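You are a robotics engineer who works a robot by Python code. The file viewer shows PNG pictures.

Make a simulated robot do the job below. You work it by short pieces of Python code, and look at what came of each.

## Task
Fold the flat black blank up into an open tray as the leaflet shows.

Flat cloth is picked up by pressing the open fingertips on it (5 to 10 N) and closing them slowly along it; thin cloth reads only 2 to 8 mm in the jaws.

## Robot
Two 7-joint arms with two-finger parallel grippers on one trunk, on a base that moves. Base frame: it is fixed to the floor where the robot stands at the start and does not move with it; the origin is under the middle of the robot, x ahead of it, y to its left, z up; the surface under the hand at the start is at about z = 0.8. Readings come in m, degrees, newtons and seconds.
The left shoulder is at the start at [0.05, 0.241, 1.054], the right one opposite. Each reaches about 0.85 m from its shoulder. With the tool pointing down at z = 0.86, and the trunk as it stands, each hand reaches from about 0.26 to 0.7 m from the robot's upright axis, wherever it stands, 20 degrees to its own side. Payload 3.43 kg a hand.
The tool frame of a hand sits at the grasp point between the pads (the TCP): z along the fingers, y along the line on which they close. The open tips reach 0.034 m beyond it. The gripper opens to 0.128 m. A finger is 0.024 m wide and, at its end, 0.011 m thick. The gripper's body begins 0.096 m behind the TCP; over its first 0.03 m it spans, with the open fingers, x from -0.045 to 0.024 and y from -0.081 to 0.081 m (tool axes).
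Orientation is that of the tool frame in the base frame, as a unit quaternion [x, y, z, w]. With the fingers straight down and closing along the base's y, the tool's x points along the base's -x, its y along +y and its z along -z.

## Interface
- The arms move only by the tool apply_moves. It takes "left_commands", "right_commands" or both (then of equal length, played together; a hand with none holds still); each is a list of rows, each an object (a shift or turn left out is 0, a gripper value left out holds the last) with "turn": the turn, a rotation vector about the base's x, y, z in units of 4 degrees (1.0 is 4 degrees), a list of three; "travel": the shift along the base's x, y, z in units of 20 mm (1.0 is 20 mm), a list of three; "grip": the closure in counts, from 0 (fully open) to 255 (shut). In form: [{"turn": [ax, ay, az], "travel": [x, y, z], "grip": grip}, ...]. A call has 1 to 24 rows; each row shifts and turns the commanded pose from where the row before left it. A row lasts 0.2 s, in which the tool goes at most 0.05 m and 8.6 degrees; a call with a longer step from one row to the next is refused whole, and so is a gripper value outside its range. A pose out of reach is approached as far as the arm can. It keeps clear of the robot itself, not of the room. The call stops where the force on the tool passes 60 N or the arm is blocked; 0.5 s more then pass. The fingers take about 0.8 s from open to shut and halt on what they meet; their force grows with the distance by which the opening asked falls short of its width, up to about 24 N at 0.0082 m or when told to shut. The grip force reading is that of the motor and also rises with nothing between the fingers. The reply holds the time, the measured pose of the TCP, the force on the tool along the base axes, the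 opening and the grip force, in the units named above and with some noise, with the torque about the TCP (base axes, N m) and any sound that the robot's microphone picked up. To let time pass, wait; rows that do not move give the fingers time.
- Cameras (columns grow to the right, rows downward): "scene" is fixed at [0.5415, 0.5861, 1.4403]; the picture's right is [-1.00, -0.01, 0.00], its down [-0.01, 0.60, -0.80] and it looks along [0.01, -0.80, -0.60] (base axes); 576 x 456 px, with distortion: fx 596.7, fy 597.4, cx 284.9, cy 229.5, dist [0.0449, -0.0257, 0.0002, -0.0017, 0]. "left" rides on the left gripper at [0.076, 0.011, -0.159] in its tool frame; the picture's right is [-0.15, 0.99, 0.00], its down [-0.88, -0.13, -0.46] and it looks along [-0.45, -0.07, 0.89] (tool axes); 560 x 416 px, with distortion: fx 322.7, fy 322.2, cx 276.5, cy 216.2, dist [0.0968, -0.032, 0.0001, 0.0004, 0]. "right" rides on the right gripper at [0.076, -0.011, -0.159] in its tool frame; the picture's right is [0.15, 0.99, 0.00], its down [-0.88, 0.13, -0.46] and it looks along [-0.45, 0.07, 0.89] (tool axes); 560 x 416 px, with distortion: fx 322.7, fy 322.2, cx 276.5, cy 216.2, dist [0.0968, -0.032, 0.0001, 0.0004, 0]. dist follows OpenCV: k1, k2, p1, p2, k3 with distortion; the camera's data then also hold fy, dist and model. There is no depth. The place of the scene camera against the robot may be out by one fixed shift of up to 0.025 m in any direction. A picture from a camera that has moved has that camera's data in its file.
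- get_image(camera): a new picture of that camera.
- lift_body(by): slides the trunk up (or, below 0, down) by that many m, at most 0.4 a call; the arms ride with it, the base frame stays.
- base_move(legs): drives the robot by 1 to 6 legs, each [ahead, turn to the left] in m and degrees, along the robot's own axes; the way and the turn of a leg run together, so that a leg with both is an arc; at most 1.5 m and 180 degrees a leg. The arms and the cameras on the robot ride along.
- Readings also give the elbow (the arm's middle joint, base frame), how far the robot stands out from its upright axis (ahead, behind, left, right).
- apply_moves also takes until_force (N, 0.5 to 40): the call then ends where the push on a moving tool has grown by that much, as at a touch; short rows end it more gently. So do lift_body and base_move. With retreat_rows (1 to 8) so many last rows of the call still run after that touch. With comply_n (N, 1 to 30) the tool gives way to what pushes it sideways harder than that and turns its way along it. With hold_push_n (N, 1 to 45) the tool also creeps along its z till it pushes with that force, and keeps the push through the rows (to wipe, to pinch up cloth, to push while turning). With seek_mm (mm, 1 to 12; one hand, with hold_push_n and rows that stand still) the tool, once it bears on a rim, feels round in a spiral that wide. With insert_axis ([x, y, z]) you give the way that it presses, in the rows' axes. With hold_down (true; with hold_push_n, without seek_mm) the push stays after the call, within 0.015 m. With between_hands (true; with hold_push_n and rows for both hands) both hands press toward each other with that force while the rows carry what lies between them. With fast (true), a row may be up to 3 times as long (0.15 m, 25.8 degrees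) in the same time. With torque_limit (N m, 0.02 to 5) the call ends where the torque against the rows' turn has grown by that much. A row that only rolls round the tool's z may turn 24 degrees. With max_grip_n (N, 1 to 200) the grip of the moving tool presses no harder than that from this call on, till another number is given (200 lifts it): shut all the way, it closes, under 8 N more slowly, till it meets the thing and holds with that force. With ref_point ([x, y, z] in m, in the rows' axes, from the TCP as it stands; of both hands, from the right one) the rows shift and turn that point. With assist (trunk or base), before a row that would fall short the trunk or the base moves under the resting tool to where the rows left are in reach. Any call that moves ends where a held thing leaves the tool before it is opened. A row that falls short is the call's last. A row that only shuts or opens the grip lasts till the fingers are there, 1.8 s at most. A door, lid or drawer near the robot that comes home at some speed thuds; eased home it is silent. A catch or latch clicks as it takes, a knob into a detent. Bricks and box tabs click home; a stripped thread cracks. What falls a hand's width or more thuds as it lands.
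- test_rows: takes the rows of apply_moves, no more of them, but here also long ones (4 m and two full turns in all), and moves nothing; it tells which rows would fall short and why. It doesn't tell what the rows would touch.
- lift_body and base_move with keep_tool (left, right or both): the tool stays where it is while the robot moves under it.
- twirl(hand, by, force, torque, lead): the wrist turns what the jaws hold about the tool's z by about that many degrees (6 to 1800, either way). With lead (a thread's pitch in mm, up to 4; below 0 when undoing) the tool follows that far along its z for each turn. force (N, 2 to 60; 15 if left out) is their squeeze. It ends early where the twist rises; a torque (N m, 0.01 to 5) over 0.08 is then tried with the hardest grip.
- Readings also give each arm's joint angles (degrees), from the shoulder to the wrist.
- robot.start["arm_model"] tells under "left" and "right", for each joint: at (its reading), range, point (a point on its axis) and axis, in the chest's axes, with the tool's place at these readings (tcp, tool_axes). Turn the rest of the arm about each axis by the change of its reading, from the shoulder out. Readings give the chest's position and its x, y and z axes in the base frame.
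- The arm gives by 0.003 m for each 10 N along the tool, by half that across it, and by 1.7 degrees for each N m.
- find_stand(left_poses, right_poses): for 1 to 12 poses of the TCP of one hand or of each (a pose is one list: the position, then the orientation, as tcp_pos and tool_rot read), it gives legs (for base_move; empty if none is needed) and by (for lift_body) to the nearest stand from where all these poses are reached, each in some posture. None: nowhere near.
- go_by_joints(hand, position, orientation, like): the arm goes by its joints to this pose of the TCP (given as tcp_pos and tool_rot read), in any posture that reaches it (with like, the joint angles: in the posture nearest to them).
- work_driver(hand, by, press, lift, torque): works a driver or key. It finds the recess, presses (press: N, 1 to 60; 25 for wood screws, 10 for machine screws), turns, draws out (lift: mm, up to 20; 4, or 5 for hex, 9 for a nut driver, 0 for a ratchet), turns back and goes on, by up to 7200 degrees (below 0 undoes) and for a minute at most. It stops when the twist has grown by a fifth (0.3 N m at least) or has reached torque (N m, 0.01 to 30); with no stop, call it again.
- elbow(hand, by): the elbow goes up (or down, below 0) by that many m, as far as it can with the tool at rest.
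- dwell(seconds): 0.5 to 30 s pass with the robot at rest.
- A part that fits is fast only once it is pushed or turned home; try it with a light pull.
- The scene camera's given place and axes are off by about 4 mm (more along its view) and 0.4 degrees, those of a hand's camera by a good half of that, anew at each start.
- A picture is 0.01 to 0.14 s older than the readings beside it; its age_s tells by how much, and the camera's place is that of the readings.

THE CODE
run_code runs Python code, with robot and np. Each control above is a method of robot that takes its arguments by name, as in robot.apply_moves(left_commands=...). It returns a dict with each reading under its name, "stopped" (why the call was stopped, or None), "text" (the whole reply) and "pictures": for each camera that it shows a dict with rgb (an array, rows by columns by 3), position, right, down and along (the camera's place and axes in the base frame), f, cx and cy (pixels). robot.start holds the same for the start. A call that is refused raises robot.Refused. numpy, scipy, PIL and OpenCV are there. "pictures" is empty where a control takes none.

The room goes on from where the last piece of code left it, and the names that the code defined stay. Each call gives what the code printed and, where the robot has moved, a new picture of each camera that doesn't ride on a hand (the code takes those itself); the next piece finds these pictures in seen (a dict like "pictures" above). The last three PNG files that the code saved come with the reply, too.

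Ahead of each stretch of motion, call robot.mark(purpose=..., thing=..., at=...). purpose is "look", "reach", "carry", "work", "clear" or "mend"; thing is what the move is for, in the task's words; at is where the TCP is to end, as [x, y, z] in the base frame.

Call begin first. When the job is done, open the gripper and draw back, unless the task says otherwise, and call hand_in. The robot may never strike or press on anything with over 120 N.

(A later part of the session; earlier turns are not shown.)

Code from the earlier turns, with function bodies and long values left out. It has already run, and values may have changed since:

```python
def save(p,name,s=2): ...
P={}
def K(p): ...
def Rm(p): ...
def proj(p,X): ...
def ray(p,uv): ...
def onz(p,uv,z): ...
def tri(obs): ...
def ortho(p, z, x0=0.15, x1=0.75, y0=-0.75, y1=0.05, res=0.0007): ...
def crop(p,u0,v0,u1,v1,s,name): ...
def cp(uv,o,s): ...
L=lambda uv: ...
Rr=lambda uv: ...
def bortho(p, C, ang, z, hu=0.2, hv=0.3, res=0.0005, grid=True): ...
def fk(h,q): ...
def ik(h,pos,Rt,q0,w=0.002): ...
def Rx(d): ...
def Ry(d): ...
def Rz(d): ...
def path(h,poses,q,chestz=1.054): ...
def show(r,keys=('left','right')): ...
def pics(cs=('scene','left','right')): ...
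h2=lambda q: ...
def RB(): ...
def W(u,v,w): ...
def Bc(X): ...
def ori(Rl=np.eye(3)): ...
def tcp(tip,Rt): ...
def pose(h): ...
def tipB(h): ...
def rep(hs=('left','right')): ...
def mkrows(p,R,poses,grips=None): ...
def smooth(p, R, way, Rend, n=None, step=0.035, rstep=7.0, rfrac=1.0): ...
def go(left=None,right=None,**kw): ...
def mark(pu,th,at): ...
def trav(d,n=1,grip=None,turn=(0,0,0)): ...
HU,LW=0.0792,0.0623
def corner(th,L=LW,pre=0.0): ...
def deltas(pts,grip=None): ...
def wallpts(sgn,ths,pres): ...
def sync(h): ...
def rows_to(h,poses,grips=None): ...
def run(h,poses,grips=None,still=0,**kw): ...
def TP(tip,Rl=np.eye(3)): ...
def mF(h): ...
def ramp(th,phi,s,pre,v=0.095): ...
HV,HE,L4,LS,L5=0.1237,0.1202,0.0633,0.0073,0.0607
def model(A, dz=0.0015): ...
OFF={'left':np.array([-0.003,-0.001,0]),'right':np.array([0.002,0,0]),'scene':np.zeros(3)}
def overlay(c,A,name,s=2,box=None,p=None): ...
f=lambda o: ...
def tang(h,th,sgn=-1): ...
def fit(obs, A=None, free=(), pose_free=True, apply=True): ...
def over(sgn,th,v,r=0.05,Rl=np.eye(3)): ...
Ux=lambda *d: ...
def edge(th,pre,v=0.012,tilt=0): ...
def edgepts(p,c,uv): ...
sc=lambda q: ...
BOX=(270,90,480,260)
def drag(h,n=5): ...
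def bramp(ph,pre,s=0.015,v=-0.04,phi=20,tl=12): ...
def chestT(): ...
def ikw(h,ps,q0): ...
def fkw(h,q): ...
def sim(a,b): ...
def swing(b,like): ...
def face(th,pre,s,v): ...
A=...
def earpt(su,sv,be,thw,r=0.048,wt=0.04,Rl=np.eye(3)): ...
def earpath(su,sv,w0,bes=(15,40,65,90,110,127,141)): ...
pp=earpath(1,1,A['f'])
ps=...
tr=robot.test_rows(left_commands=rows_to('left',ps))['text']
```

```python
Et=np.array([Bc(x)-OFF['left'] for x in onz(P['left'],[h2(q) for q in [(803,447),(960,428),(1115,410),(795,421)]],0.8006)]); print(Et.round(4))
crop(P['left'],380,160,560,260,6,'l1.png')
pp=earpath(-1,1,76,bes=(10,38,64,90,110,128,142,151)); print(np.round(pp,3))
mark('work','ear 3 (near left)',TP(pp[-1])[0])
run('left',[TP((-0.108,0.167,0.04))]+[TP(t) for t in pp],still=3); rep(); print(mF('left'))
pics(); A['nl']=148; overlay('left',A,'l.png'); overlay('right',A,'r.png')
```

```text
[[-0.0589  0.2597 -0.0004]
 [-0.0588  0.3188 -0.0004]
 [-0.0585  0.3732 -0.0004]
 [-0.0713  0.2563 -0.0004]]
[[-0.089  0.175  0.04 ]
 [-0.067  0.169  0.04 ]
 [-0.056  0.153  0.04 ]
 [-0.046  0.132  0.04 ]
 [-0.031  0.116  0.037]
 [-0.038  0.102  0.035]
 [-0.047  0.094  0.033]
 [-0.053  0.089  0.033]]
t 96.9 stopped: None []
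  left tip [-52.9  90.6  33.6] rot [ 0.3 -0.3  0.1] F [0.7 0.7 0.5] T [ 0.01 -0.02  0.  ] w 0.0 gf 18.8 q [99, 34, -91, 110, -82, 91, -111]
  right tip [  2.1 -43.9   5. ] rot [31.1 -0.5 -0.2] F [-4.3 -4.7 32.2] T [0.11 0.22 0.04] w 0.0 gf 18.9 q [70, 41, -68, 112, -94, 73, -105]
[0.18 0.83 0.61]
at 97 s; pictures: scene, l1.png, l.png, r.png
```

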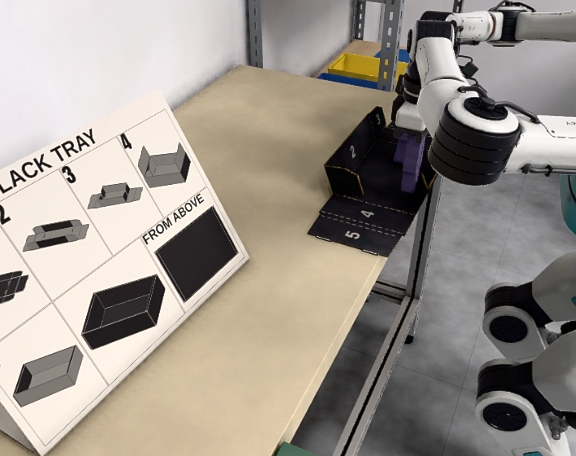

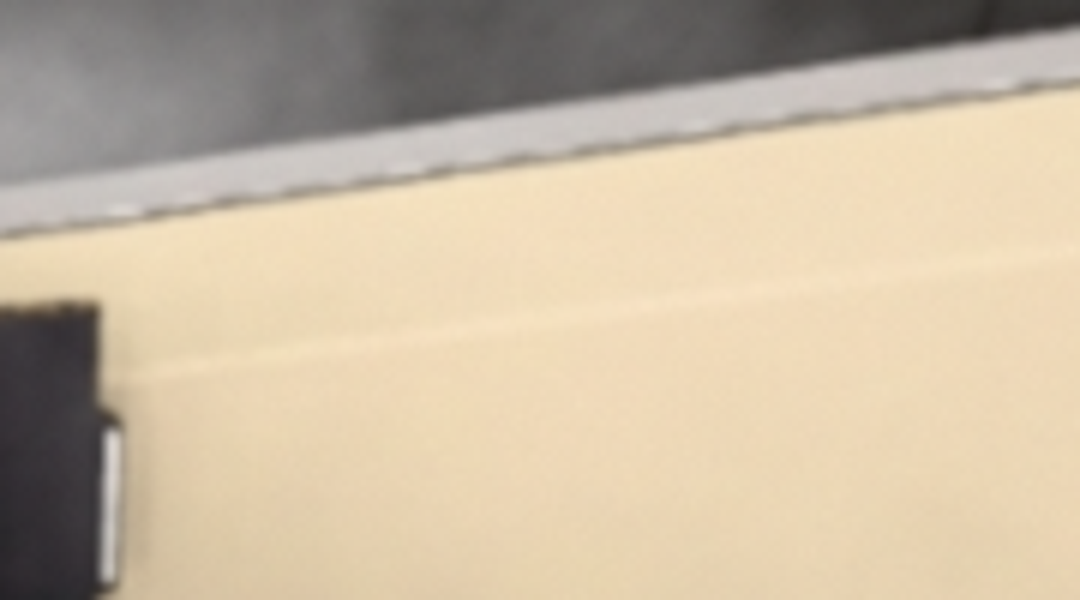

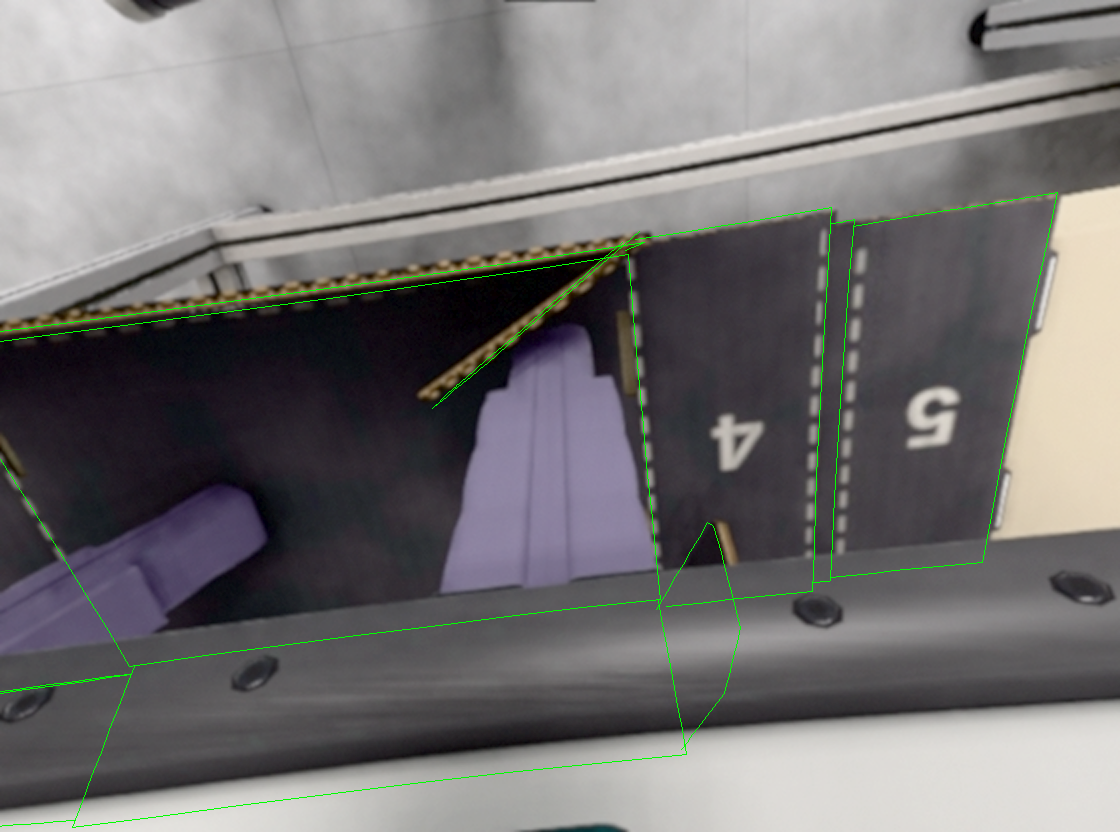

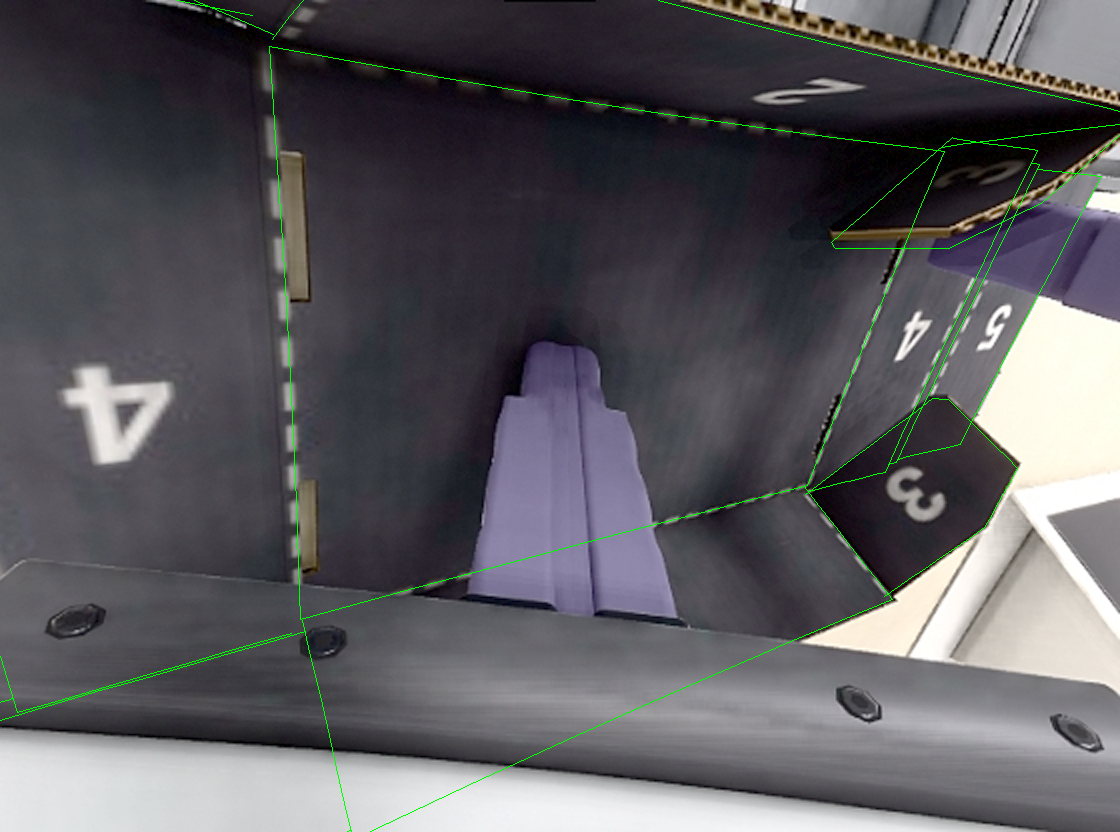

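```python
LE=L4+LS+L5
def hook(sv,th,phi,pre,u,s=0.018):
    a=np.radians(th); f=np.radians(phi)
    Pc=np.array([u,sv*(HV+(LE-pre)*np.cos(a)+0.0015*np.sin(a)),0.0015+(LE-pre)*np.sin(a)-0.0015*np.cos(a)])
    n=np.array([0,-sv*np.cos(f),np.sin(f)]); z=np.array([0,-sv*np.sin(f),-np.cos(f)])
    return TP(Pc-0.0115*n+s*z,Rx(-sv*phi))
uh=-0.0738
ps=[TP(earpt(-1,1,128,74,wt=0.036)),TP((-0.036,0.124,0.039)),TP((-0.048,0.148,0.041),Rx(-3)),TP((-0.060,0.18,0.041),Rx(-10)),TP((-0.069,0.215,0.039),Rx(-17)),TP((-0.074,0.25,0.03),Rx(-24)),TP((-0.076,0.274,0.012),Rx(-31)),TP((-0.0755,0.272,-0.012),Rx(-35)),hook(1,0,35,-0.006,uh)]
ps2=[hook(1,0,35,0.001,uh),hook(1,5,35,0.002,uh),hook(1,14,35,0.002,uh),hook(1,25,34,0.002,uh),hook(1,38,32,0.002,uh)]
tr=robot.test_rows(left_commands=rows_to('left',ps+ps2))['text']; print(tr)
if 'every row' in tr:
    mark('reach','end wall 4 (left)',ps[-1][0])
    run('left',ps,still=1); rep()
    pics(); A['nl']=74; overlay('left',A,'l.png'); overlay('right',A,'r.png'); overlay('scene',A,'s.png',5,BOX)
```

```text
every row is in reach
t 99.2 stopped: None []
  left tip [-75.3 259.7 -20.9] rot [-34.9  -0.3   0.2] F [-0.4 -0.8  0.1] T [0.   0.01 0.01] w 0.0 gf 18.2 q [78, 76, -86, 99, -60, 75, -170]
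  right tip [  2.1 -43.9   5. ] rot [31.1 -0.5 -0.2] F [-4.  -4.7 33.4] T [0.13 0.25 0.11] w 0.0 gf 18.9 q [69, 41, -68, 112, -94, 72, -106]
at 99 s; pictures: scene, l.png, r.png, s.png
```

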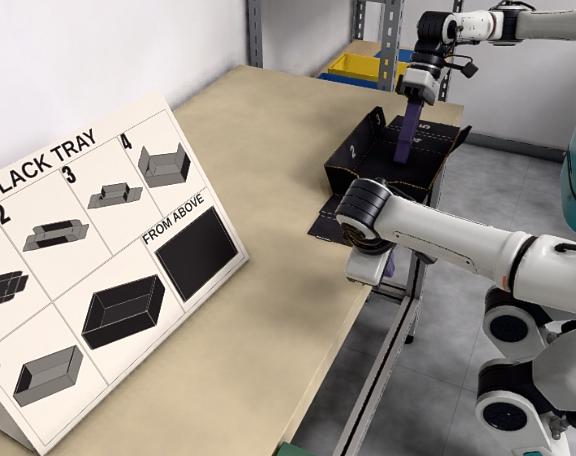

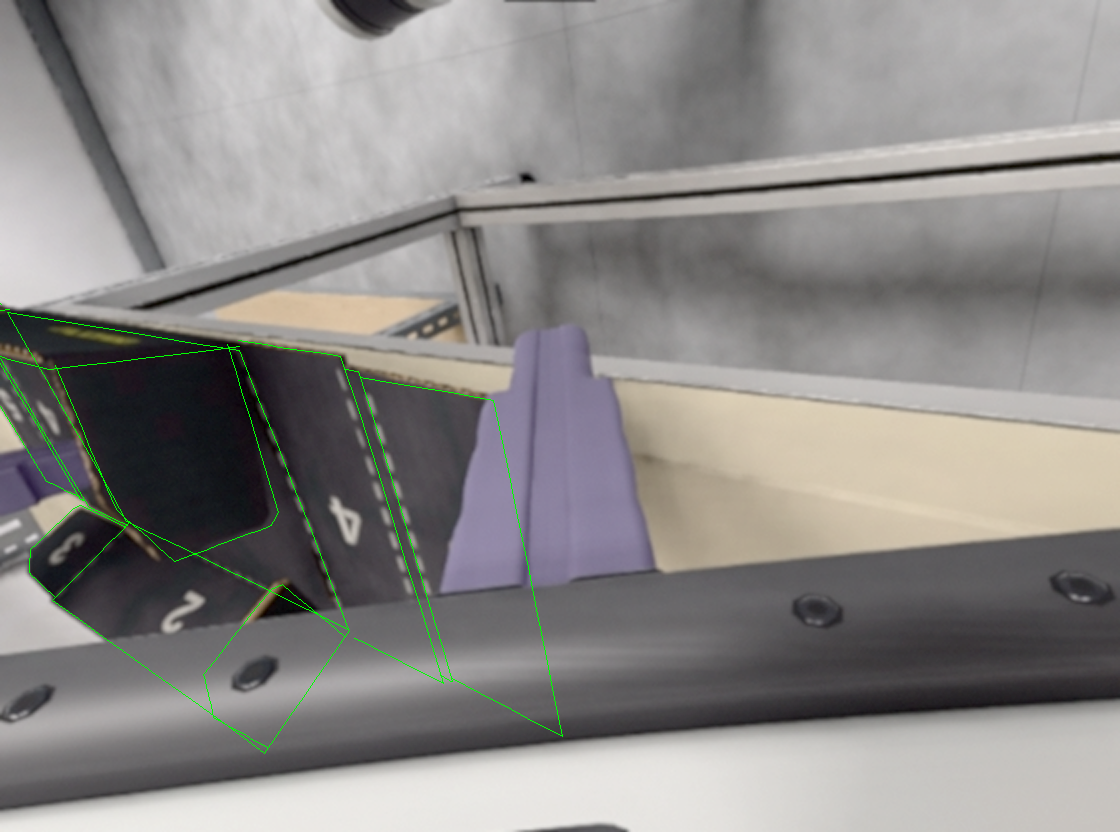

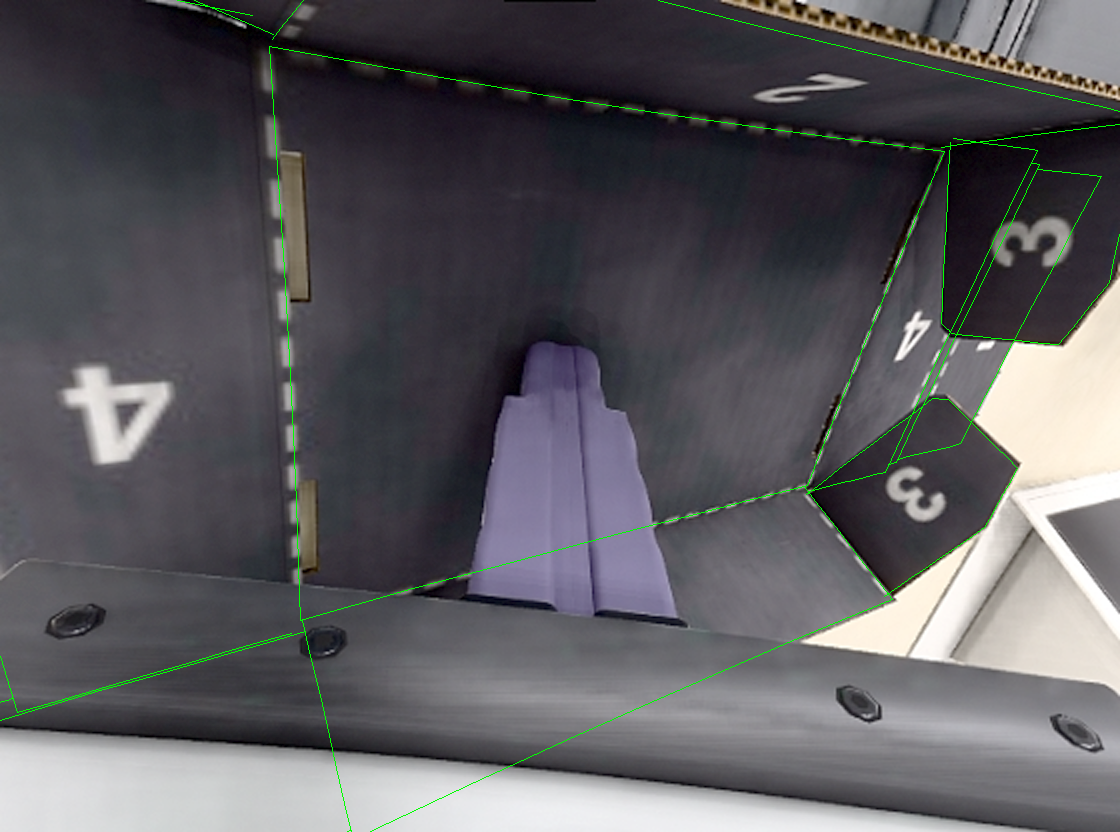

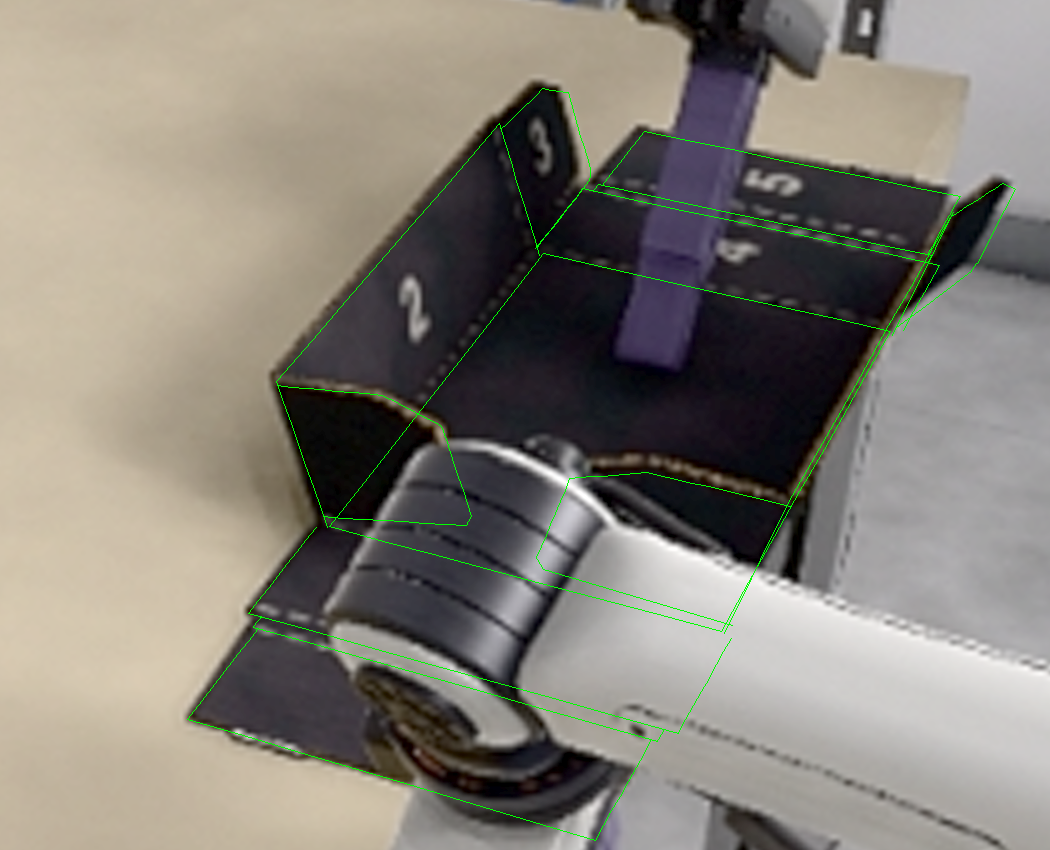

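```python
ps2=[hook(1,0,35,0.0,-0.0725),hook(1,3,35,0.002,-0.0725),hook(1,11,35,0.002,-0.0725),hook(1,22,34,0.002,-0.0705),hook(1,35,32,0.002,-0.070)]
mark('work','end wall 4 (left)',ps2[-1][0])
run('left',ps2,still=2); rep(); print(mF('left'))
pics(); A.update(l4=31,ls=3,l5=3); overlay('left',A,'l.png'); overlay('right',A,'r.png')
```

```text
t 100.7 stopped: None []
  left tip [-70.  231.1  53.3] rot [-31.7  -0.4  -0. ] F [-0.5  2.   0. ] T [ 0.    0.01 -0.01] w 0.0 gf 18.4 q [89, 73, -83, 105, -60, 82, -157]
  right tip [  2.1 -43.9   5. ] rot [31.1 -0.5 -0.2] F [-3.7 -4.2 32.7] T [0.11 0.2  0.11] w 0.0 gf 19.2 q [69, 41, -68, 112, -94, 73, -106]
[-0.71  2.18  0.2 ]
at 101 s; pictures: scene, l.png, r.png
```

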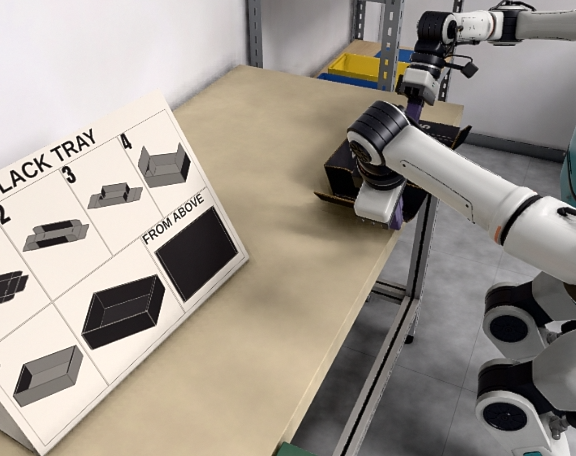

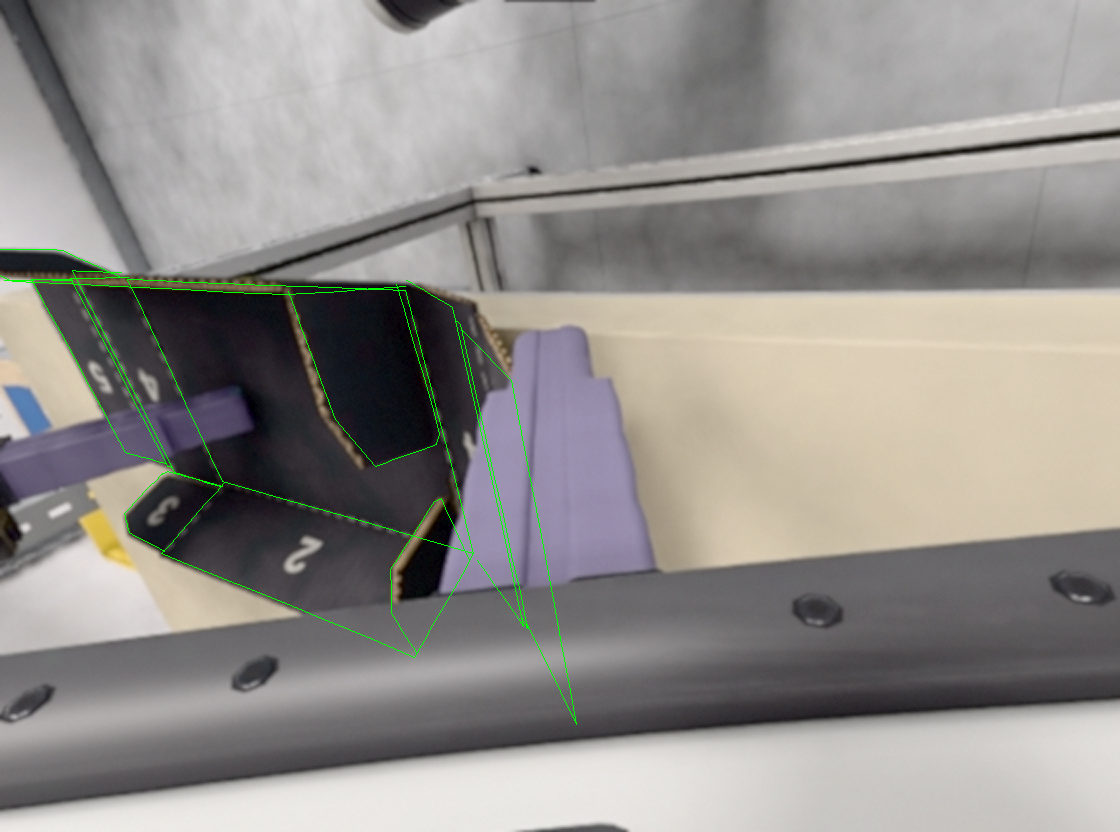

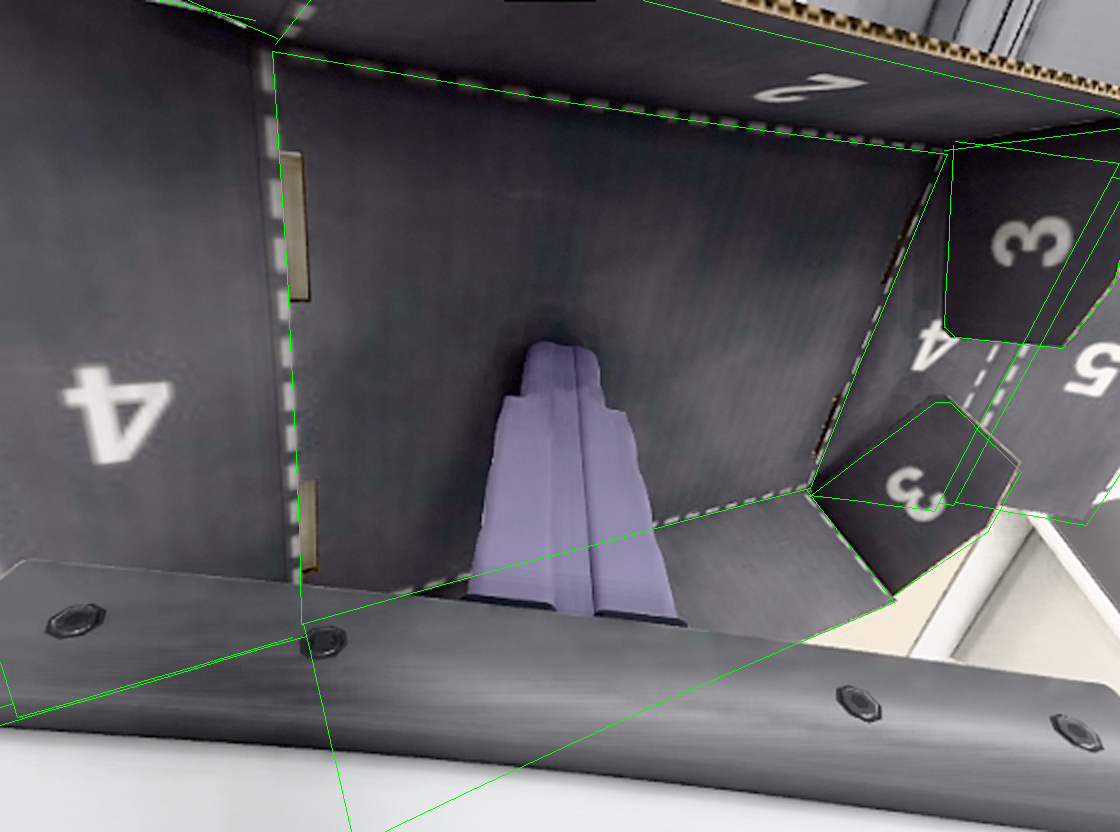

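```python
def tipedge(sv,u,v,w,phi):
    f=np.radians(phi); n=np.array([0,-sv*np.cos(f),np.sin(f)])
    return TP(np.array([u,sv*v,w])-0.0105*n,Rx(-sv*phi))
def pol(sv,u,r,ang,phi):
    a=np.radians(ang); return tipedge(sv,u,HV+r*np.cos(a),0.0015+r*np.sin(a),phi)
ps=[pol(1,-0.070,0.113,43,31),pol(1,-0.068,0.111,56,29),pol(1,-0.053,0.108,69,26),pol(1,-0.028,0.105,82,23),pol(1,-0.008,0.103,94,20)]
mark('work','end wall 4 (left)',ps[-1][0])
run('left',ps,still=2); rep(); print(mF('left'))
pics(); A.update(l4=87,ls=9,l5=9,nl=88,fl=88); overlay('left',A,'l.png'); overlay('right',A,'r.png'); overlay('scene',A,'s.png',5,BOX)
```

```text
t 102.2 stopped: None []
  left tip [ -9.2 126.7 102.3] rot [-19.8  -0.1  -0. ] F [ 0.5  0.5 -0.2] T [-0.    0.01 -0.02] w 0.0 gf 18.6 q [101, 46, -85, 98, -67, 87, -134]
  right tip [  2.2 -43.8   5.1] rot [31.1 -0.7 -0.1] F [-4.8 -3.8 33.2] T [0.11 0.24 0.06] w 0.0 gf 18.4 q [70, 41, -68, 112, -94, 73, -105]
[-0.5  0.7  0.4]
at 102 s; pictures: scene, l.png, r.png, s.png
```

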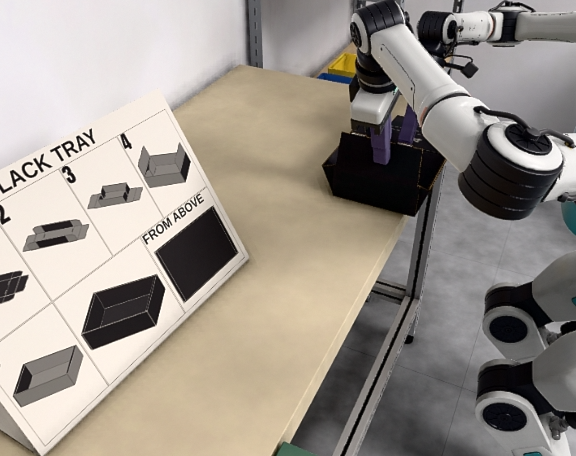

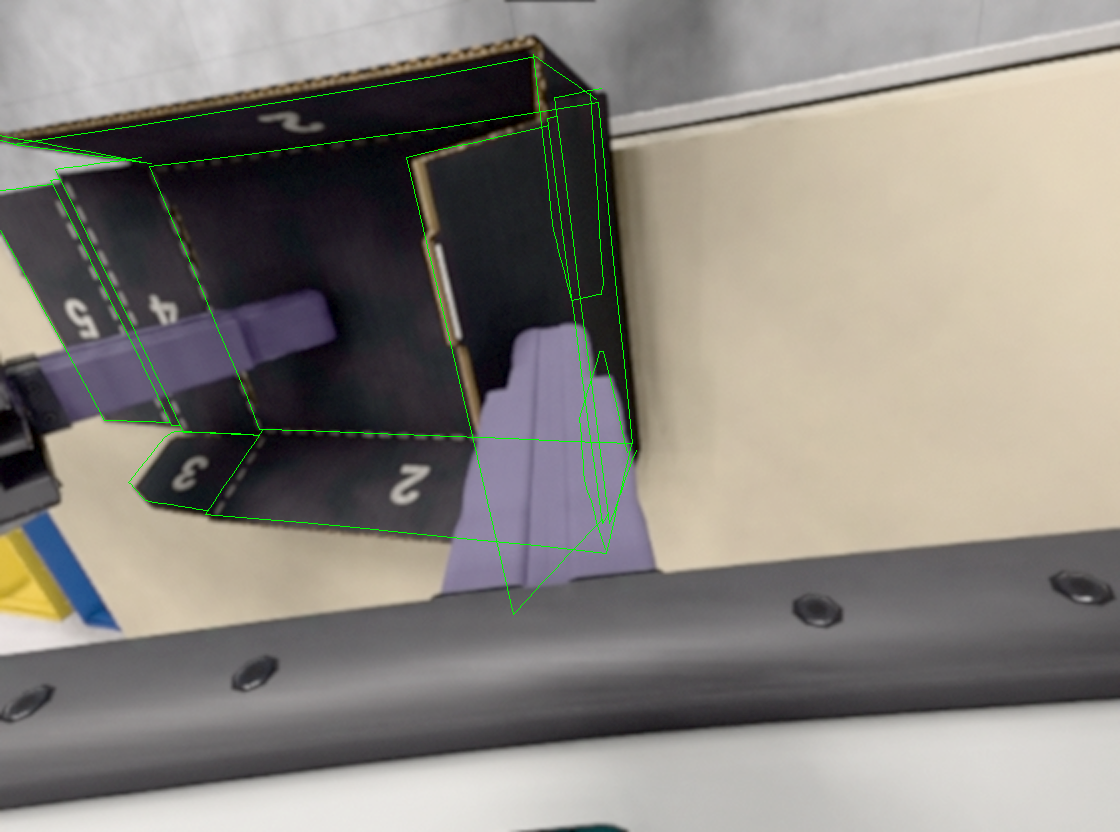

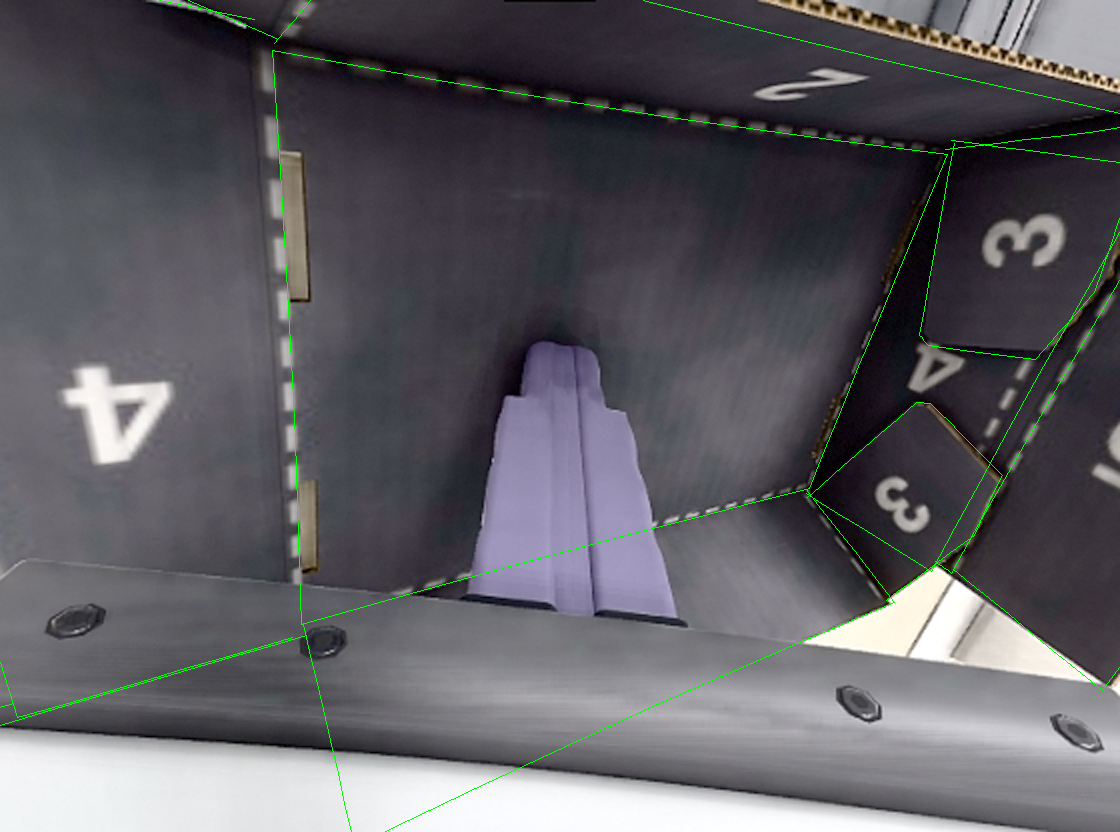

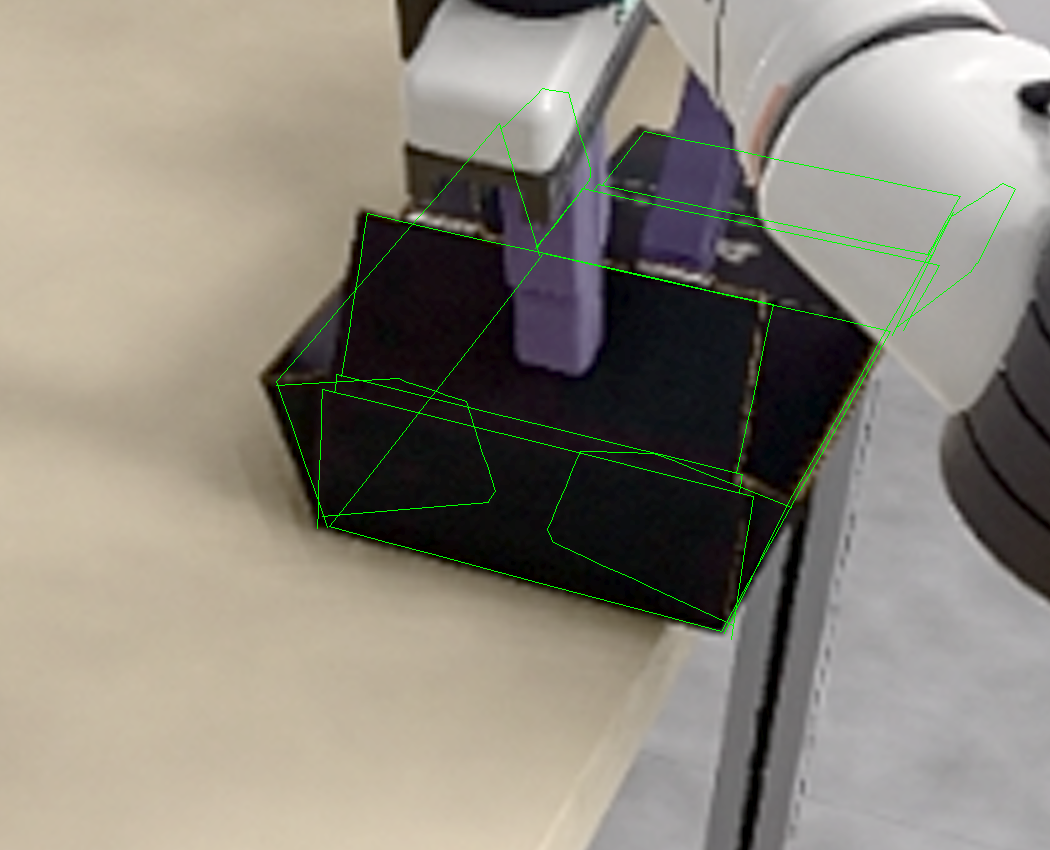

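```python
def cnt(g): return float(np.clip(255*(1-g/0.128),0,255))
def inner(sv,v,w,phi,g,lead=False,u=0.0):
    f=np.radians(phi); y=np.array([0,sv*np.cos(f),-np.sin(f)])
    return TP(np.array([u,sv*v,w])+(g/2+(0.0105 if lead else 0))*y,Rx(-sv*phi)),cnt(g)
def stA(sv,ang,g,phi=20,r=0.041,u=0.0):
    a=np.radians(ang); return inner(sv,0.1217+r*np.cos(a),0.066+r*np.sin(a),phi,g,True,u)
def stB(sv,psi,phi,r=0.040,vo=0.1262,dg=0.0):
    a=np.radians(psi); v=0.1164-r*np.sin(a)-0.0015*np.cos(a); w=0.0648-r*np.cos(a)+0.0015*np.sin(a)
    return inner(sv,v,w,phi,(vo-v)/np.cos(np.radians(phi))+dg)
def runG(h,L,**kw): return run(h,[x[0] for x in L],[x[1] for x in L],**kw)
Ls=[stA(1,108,0.010,u=-0.003),stA(1,121,0.022),stA(1,134,0.034),stA(1,147,0.046),stA(1,159,0.053),stB(1,96,20,dg=0.001),stB(1,86,20)]
for (p_,R_),c in Ls: print((Bc(p_+0.034*R_[:,2])*1000).round(1),round(c))
mark('work','inner wall 5 (left)',Ls[-1][0][0])
runG('left',Ls,still=3); rep(); print(mF('left'))
pics(); A.update(l4=90,ls=60,l5=34,nl=95,fl=95,n=82,f=82); overlay('left',A,'l.png'); overlay('right',A,'r.png'); overlay('scene',A,'s.png',5,BOX)
```

```text
[ -3.  123.6  99.7] 235
[ -0.  120.8  93.8] 211
[ -0.  119.1  86.1] 187
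[  0.  118.8  76.9] 163
[ -0.  118.2  68. ] 149
[  0.  102.   61.3] 148
[ -0.  101.3  54.4] 149
t 104.3 stopped: None []
  left tip [1.00e-01 1.02e+02 6.10e+01] rot [-20.3  -0.6  -0. ] F [-0.5  8.7 13.6] T [-0.29  0.08 -0.13] w 0.0521 gf 0.0 q [96, 44, -87, 99, -71, 81, -133]
  right tip [  2.1 -43.7   5.1] rot [31.1 -0.7 -0.1] F [-3.1 -4.4 33.2] T [0.12 0.18 0.06] w 0.0 gf 18.5 q [69, 41, -68, 112, -94, 73, -106]
[-1.31  9.02 14.09]
at 105 s; pictures: scene, l.png, r.png, s.png
```

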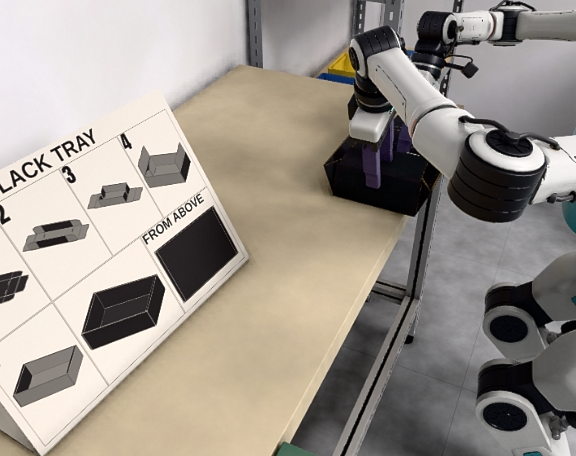

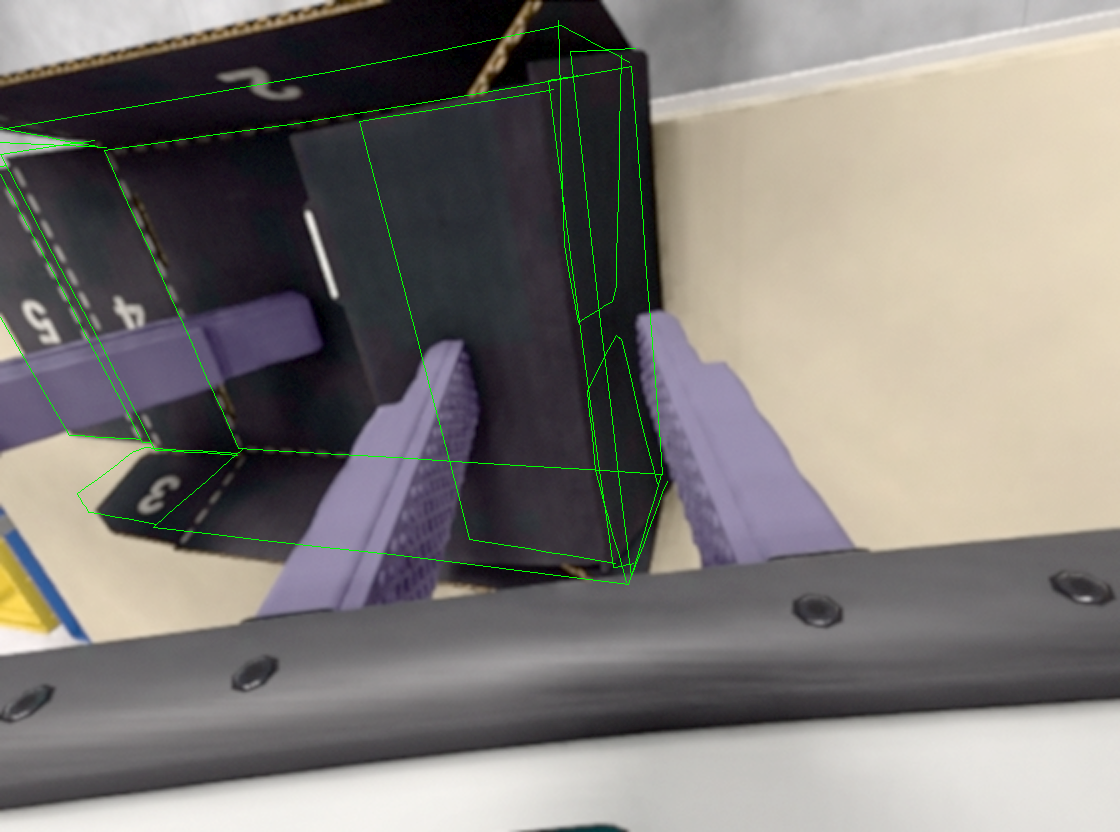

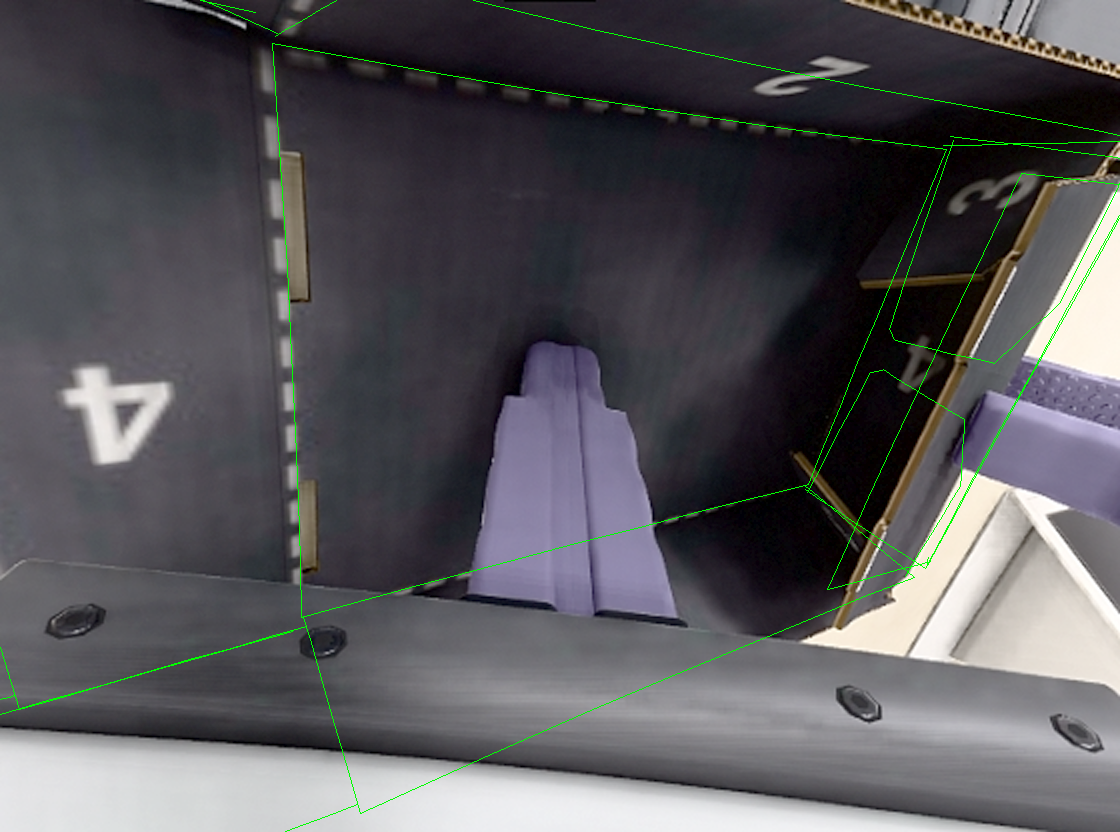

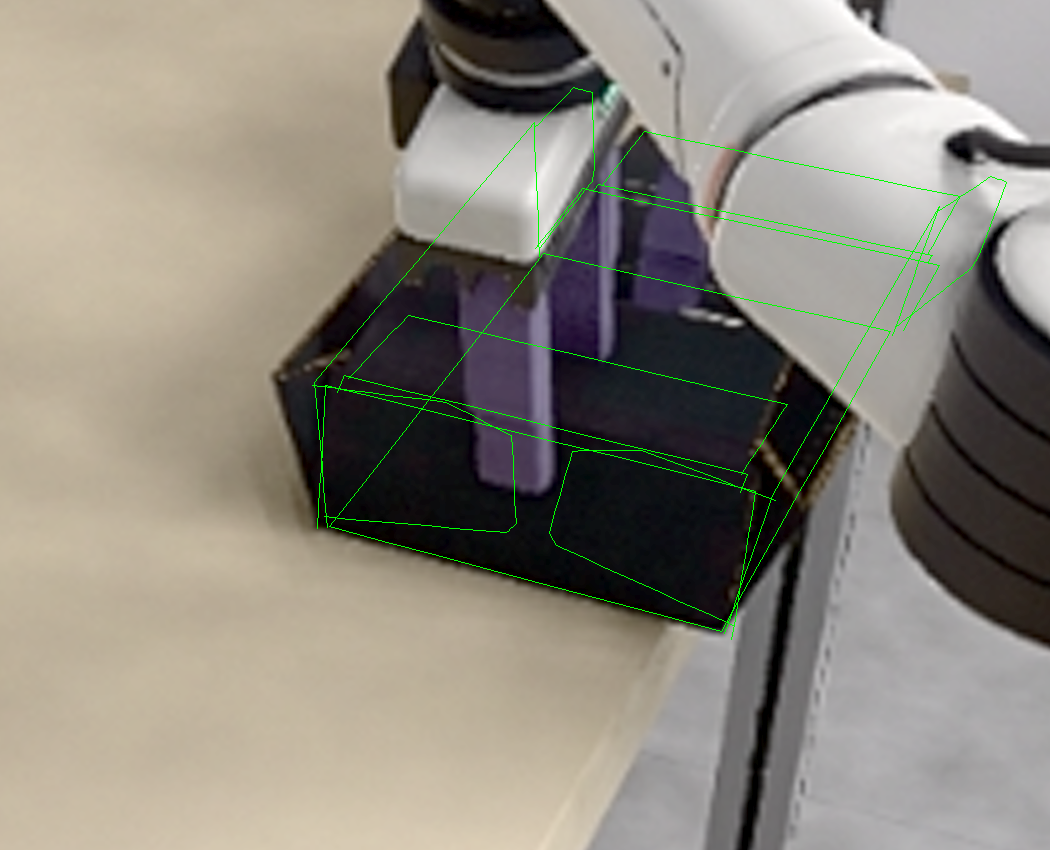

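```python
A.update(l4=97,ls=40,l5=35,nl=120,fl=135,n=70,f=68)
A=fit([('left','l4',2,h2((530,62))),('left','l5',2,h2((291,138))),('right','l5',2,h2((1046,184))),('right','l5',1,h2((834,628))),('right','fl',2,h2((797,452))),('right','nl',2,h2((862,285))),('scene','f',1,sc((272,375))),('scene','n',1,sc((806,505))),('right','f',1,h2((892,600))),('left','f',2,h2((178,548)))],A,free=('l4','ls','l5','nl','fl','n','f'),pose_free=False)
overlay('left',A,'l.png'); overlay('right',A,'r.png'); crop(P['right'],380,50,560,330,4,'r2.png')
m=model(A,0); print({k:(m[k]*1000).round(0).tolist() for k in ('l4','ls','l5','fl','nl')})
```

```text
shift [0. 0. 0.] ang -25.67 {'l4': np.float64(101.5), 'ls': np.float64(68.4), 'l5': np.float64(-1.4), 'nl': np.float64(134.9), 'fl': np.float64(136.9), 'n': np.float64(71.3), 'f': np.float64(67.2)} res [-2.9 -0.8  0.7 -3.7  1.9 -2.7  0.2 -3.   1.2  2.1  0.1 -0.   0.5  1.3
 -0.6  0.8 -0.2 -1.  -2.6 -0.3]
{'l4': [[81.0, 124.0, 2.0], [81.0, 111.0, 64.0], [-81.0, 111.0, 64.0], [-81.0, 124.0, 2.0]], 'ls': [[76.0, 111.0, 64.0], [76.0, 104.0, 65.0], [-76.0, 104.0, 65.0], [-76.0, 111.0, 64.0]], 'l5': [[74.0, 104.0, 65.0], [74.0, 44.0, 77.0], [-74.0, 44.0, 77.0], [-74.0, 104.0, 65.0]], 'fl': [[81.0, 120.0, 5.0], [36.0, 68.0, 24.0], [35.0, 65.0, 29.0], [49.0, 65.0, 63.0], [69.0, 83.0, 68.0], [102.0, 120.0, 57.0]], 'nl': [[-80.0, 120.0, 5.0], [-33.0, 70.0, 21.0], [-31.0, 67.0, 26.0], [-43.0, 67.0, 61.0], [-63.0, 84.0, 67.0], [-98.0, 120.0, 58.0]]}
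at 105 s; pictures: l.png, r.png, r2.png
```

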